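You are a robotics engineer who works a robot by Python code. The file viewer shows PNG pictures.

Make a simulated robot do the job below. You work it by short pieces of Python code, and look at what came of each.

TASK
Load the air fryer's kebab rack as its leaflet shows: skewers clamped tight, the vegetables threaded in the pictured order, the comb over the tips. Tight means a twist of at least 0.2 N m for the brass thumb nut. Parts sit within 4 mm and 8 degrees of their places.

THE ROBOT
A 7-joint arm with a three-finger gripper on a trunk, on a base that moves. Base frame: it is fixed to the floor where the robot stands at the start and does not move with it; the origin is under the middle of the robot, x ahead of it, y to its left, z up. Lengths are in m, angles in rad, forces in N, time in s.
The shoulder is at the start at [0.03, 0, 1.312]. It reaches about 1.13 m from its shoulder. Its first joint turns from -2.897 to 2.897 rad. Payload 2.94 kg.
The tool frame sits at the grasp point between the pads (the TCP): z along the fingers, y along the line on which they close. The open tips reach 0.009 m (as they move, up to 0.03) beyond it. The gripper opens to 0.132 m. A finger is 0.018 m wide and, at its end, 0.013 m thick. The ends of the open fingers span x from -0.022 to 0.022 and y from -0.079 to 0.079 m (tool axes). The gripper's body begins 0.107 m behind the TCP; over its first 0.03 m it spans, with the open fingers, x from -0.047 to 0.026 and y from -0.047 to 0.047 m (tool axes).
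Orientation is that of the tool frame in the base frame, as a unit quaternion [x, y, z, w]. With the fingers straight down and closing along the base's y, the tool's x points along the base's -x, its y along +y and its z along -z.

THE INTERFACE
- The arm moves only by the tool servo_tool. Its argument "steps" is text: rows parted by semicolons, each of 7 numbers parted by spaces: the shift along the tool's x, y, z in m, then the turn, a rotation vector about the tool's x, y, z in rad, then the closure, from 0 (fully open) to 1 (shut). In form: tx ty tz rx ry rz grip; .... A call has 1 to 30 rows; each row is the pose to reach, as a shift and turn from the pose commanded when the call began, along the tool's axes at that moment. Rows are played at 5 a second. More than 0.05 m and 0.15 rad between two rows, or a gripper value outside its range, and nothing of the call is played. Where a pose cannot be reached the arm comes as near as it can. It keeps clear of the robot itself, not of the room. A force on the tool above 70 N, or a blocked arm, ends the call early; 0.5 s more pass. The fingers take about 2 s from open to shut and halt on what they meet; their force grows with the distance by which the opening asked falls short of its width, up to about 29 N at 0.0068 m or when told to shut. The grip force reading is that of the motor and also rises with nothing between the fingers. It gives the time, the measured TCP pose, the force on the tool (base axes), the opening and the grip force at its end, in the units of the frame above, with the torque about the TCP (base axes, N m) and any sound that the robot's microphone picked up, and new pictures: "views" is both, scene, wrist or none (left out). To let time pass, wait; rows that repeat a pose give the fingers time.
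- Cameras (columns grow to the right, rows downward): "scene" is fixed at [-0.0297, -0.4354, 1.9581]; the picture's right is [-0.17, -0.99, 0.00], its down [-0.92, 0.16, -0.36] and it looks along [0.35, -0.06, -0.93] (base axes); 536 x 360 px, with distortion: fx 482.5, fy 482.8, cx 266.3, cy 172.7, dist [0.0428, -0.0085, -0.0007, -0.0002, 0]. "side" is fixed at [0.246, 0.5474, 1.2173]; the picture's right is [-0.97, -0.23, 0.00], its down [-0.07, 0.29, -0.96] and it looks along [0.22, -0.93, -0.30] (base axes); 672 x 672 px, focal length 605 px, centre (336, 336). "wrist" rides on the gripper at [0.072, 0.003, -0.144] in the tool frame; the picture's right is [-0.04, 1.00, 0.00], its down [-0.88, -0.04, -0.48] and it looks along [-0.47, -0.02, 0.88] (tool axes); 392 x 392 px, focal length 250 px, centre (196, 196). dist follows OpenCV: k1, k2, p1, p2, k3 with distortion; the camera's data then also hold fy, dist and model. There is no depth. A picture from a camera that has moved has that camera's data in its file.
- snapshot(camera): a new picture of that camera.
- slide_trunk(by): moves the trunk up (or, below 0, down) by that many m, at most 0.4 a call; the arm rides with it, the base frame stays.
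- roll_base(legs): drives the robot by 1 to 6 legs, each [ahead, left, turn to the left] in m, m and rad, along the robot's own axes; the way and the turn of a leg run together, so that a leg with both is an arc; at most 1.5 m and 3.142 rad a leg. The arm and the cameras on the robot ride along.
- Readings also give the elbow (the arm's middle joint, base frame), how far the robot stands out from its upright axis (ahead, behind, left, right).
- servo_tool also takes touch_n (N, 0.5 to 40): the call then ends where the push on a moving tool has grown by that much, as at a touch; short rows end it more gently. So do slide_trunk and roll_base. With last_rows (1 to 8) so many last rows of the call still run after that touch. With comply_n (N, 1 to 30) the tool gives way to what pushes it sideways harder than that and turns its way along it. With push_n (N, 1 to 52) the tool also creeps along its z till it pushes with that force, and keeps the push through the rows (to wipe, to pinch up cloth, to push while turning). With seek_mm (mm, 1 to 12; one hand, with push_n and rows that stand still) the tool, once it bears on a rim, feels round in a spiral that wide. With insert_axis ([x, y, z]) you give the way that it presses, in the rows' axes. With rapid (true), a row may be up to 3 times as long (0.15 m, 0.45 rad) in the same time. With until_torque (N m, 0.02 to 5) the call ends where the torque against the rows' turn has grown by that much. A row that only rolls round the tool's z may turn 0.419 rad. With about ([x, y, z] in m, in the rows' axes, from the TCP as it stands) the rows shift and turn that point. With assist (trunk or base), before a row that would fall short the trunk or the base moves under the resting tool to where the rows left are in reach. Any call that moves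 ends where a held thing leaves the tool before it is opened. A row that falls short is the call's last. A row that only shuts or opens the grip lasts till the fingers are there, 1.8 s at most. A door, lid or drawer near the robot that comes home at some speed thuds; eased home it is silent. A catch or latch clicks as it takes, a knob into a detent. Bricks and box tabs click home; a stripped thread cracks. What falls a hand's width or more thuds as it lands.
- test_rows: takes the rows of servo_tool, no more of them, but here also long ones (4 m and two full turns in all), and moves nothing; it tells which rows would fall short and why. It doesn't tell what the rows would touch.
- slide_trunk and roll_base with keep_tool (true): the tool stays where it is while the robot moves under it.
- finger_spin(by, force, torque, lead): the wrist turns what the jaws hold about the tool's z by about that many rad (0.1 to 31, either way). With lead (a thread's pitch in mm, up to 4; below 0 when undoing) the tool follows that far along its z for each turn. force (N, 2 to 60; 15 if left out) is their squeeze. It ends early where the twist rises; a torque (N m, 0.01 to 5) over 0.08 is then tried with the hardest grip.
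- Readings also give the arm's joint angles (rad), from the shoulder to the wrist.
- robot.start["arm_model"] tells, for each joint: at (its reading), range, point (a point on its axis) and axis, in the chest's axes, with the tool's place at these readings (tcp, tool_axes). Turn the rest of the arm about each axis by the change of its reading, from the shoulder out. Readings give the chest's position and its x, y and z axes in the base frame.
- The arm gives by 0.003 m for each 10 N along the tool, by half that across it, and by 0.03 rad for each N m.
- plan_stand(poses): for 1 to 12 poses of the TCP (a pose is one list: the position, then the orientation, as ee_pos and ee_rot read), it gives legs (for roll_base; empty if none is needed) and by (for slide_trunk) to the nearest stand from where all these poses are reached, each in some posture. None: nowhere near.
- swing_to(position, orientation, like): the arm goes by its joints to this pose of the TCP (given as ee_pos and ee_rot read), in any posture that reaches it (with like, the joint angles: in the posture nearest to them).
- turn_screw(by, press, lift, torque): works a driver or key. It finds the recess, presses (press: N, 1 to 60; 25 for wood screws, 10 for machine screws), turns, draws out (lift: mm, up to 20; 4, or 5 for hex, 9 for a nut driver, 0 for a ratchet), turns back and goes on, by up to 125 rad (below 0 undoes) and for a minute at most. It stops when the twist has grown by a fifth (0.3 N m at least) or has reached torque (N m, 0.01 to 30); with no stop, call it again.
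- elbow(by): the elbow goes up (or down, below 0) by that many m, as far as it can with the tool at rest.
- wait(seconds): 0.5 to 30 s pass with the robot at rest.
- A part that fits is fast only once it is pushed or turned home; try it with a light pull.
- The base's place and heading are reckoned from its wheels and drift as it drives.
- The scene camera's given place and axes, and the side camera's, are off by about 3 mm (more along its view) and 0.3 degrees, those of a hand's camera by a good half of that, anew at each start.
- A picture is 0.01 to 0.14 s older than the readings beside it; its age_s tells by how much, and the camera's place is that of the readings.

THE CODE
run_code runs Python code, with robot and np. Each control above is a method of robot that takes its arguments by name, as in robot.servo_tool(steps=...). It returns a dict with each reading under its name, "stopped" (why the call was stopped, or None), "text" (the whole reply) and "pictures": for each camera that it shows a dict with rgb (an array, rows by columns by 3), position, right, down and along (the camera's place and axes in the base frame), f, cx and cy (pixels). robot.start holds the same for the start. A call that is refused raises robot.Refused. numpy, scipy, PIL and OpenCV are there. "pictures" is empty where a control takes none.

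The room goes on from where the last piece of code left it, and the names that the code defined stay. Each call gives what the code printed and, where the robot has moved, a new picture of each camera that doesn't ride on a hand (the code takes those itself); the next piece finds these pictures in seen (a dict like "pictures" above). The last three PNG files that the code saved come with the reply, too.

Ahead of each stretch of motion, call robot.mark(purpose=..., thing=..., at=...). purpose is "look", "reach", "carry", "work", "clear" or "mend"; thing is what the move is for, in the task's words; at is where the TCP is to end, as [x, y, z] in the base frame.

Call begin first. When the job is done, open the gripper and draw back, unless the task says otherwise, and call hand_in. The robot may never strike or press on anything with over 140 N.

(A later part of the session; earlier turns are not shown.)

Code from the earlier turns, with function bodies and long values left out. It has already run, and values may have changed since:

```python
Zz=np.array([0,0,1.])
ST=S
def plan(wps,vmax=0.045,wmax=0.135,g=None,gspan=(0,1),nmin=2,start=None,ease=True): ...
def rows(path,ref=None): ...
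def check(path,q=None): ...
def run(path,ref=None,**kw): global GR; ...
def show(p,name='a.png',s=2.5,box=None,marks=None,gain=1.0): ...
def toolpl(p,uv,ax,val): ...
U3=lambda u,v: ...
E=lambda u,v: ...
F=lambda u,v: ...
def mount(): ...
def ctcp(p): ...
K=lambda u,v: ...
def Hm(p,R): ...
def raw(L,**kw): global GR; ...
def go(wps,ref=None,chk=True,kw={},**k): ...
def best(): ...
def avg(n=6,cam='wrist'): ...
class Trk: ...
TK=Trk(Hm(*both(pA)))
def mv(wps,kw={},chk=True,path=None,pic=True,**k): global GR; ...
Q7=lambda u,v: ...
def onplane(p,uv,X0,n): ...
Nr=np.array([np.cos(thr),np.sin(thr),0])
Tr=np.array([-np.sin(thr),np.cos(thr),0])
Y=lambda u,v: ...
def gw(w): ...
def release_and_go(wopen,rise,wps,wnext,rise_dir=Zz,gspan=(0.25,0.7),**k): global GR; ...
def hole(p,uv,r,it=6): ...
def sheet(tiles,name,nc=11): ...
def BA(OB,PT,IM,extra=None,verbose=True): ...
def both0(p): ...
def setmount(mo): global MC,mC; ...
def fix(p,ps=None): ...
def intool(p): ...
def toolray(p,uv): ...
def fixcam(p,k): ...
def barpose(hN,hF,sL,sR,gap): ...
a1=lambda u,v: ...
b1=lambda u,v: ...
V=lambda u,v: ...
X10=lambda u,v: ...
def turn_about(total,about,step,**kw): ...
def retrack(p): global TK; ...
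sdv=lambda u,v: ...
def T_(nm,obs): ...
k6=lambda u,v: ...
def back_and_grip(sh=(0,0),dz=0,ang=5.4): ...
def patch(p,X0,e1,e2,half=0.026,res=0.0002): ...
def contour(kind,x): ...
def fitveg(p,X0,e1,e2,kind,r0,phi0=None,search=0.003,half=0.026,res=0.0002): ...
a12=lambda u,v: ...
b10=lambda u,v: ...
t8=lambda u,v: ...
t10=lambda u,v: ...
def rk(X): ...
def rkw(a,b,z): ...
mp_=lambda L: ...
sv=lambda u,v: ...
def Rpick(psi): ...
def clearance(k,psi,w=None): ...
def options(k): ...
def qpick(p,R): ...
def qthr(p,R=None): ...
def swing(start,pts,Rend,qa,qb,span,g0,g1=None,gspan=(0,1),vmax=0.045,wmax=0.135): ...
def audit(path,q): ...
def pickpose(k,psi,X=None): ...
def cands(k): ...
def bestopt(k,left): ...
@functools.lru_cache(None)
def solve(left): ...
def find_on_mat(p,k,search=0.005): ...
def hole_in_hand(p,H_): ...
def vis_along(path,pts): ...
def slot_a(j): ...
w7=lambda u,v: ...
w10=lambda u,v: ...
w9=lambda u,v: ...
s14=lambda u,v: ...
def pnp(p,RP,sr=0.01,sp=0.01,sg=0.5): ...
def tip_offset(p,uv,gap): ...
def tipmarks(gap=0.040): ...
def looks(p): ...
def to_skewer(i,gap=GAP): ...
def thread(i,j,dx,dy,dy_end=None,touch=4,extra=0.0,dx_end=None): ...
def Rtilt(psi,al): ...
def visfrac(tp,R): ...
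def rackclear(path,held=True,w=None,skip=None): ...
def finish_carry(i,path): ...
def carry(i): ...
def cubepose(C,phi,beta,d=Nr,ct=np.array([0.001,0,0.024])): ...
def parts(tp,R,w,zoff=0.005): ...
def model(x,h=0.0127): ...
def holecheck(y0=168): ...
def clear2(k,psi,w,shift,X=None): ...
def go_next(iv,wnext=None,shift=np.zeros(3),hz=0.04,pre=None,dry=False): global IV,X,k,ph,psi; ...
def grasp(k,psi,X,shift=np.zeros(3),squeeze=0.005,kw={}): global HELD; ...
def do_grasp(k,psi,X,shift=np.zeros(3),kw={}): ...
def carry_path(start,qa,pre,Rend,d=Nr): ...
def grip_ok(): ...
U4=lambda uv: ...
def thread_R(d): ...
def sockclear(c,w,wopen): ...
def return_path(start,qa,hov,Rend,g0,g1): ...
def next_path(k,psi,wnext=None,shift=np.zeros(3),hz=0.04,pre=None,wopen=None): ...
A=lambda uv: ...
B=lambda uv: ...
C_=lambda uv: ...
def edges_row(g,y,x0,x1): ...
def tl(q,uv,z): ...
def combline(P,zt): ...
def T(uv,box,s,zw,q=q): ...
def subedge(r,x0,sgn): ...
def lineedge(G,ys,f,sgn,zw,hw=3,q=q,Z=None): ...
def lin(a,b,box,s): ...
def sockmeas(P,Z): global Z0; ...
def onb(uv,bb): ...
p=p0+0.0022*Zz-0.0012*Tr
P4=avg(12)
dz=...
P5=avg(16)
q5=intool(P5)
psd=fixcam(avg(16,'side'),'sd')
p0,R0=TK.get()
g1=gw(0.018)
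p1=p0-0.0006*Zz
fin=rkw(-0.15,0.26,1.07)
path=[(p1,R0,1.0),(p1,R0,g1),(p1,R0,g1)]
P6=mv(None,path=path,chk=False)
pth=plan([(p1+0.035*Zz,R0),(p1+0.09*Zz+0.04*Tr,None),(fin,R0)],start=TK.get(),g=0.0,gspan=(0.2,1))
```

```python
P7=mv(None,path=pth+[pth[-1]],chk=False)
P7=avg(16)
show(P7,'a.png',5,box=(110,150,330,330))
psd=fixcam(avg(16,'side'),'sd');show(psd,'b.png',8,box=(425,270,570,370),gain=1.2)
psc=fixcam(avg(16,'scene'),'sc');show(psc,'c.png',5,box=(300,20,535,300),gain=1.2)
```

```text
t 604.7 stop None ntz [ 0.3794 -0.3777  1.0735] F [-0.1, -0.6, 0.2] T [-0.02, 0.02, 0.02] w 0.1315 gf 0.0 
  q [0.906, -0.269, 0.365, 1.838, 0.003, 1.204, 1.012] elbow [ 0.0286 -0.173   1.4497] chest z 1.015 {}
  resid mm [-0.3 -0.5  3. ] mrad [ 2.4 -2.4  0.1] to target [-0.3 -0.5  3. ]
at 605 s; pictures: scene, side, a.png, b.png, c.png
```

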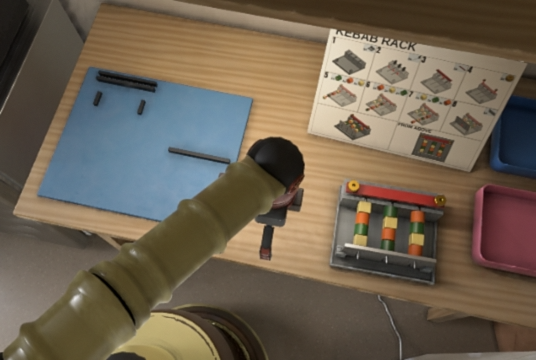

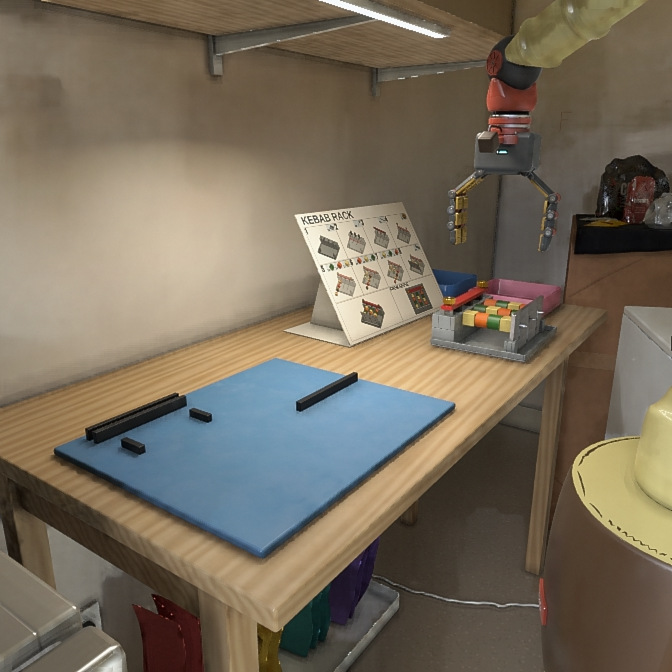

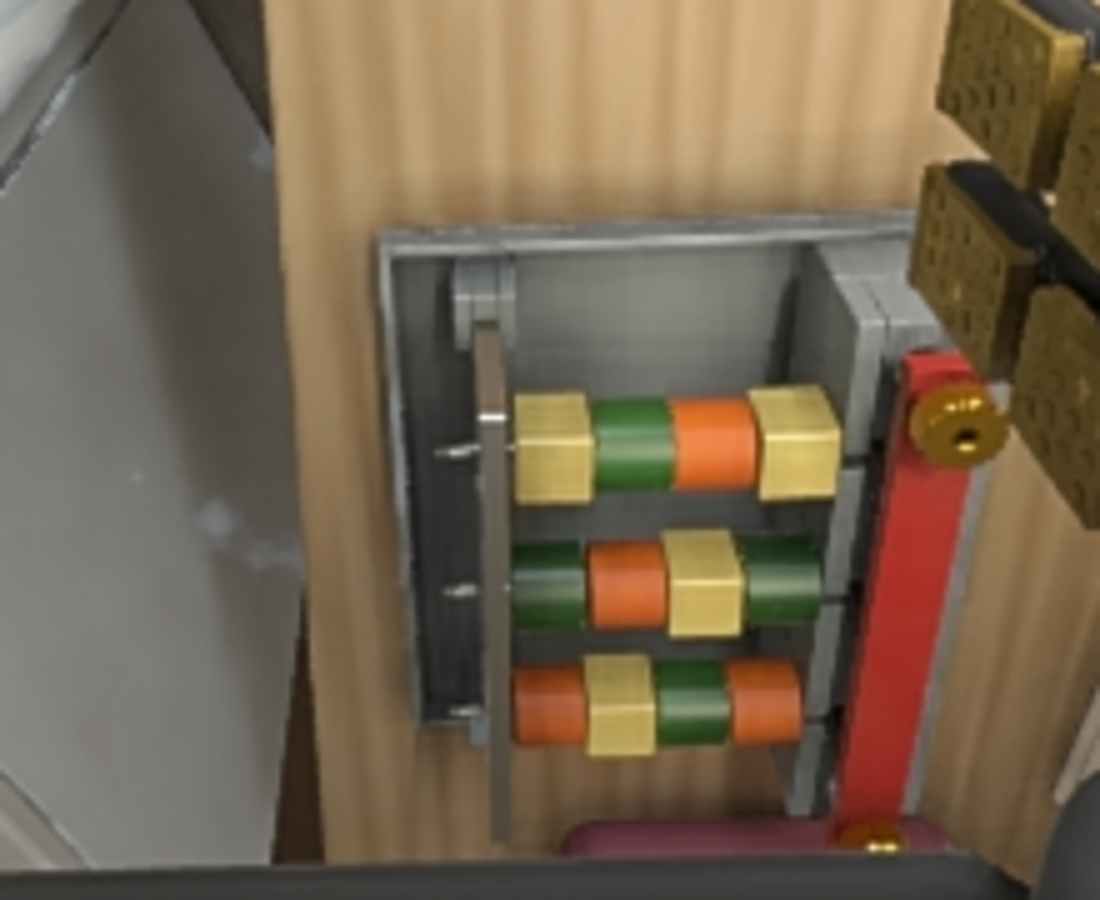

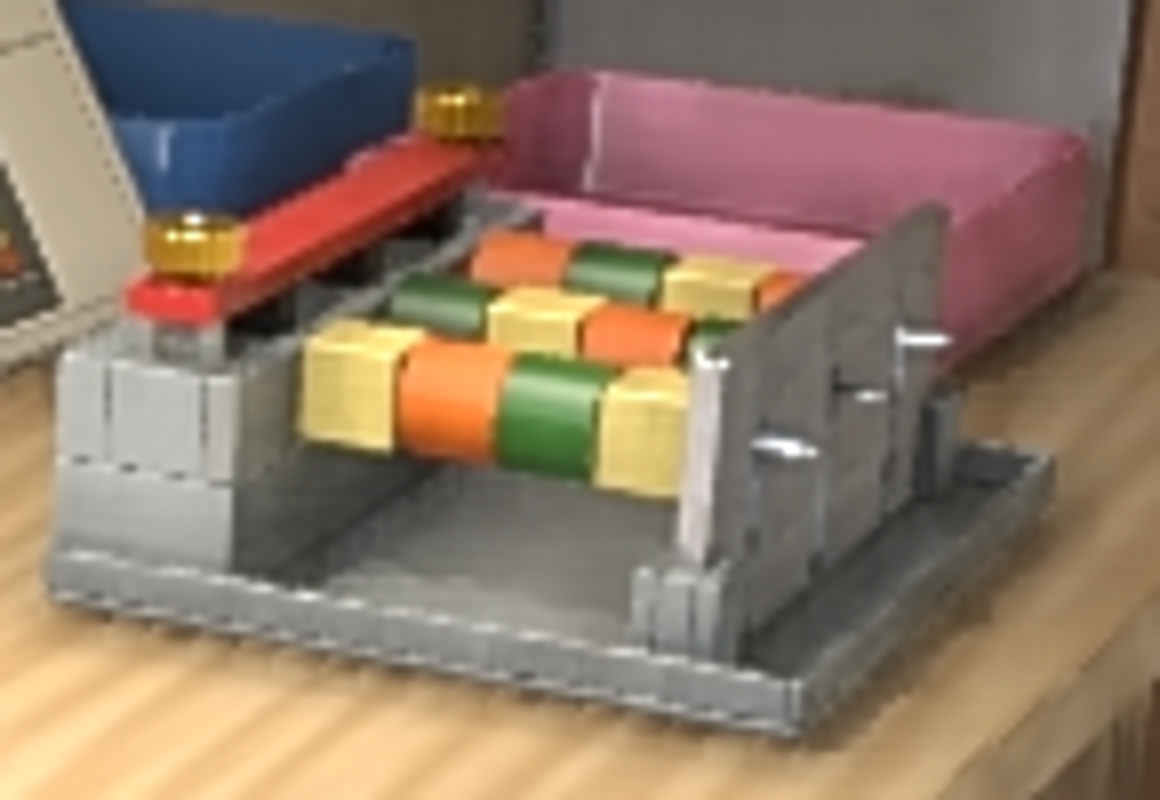

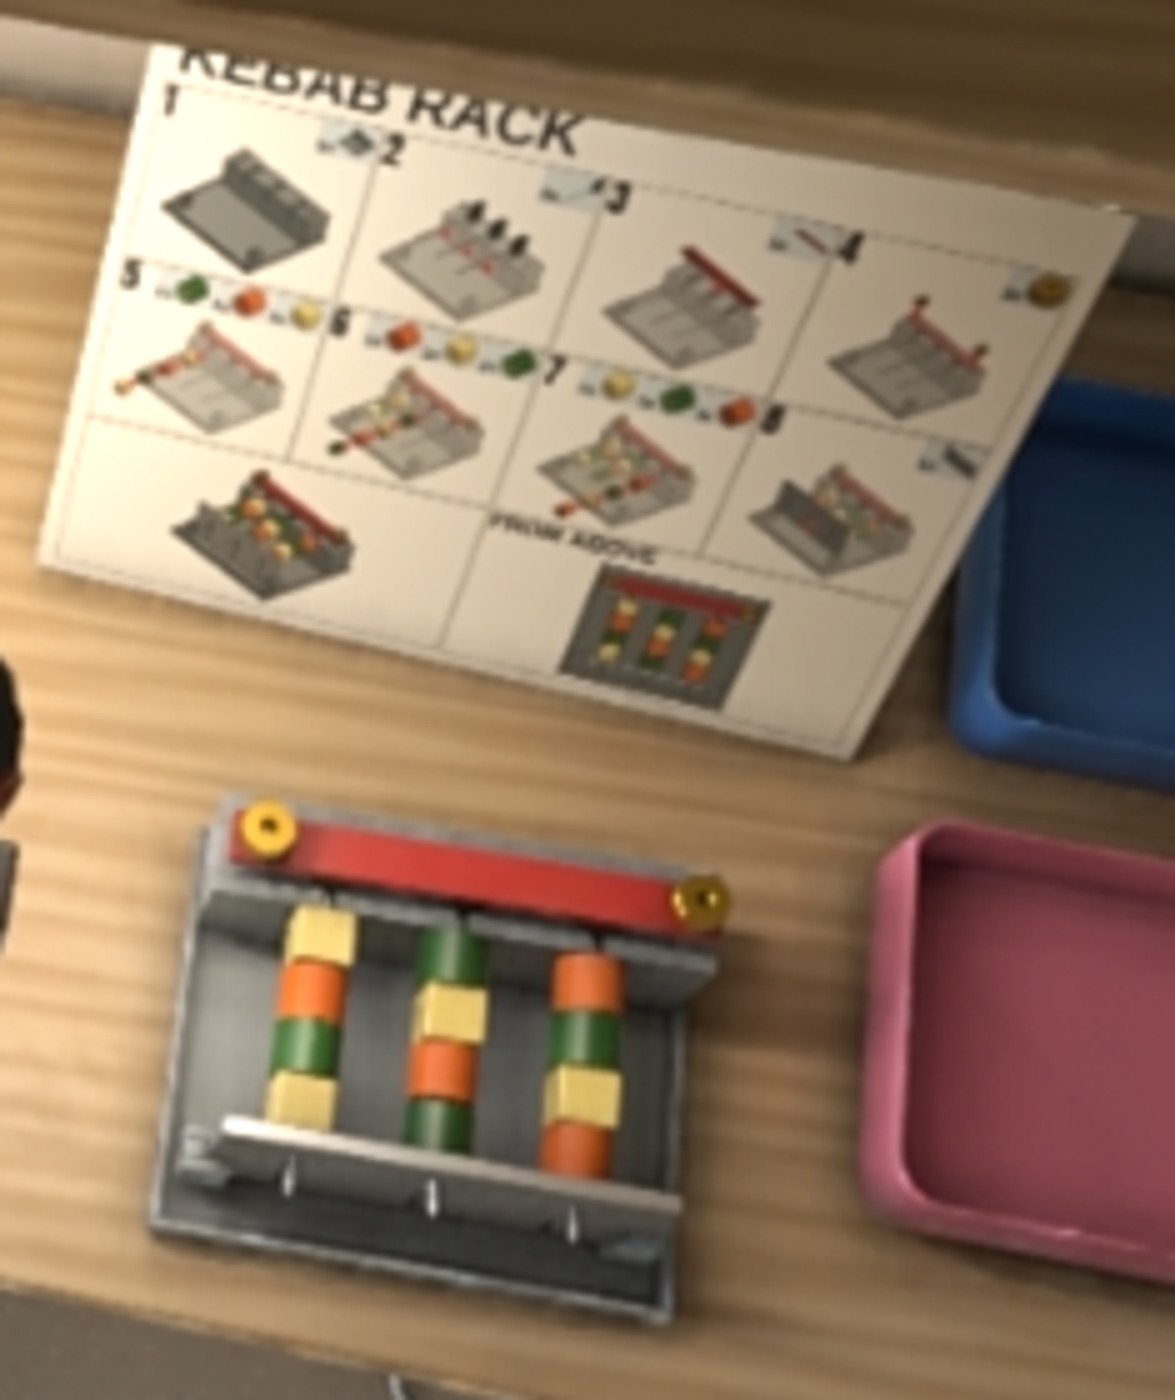

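Request:
hand_in()

```text
Handed in.
```

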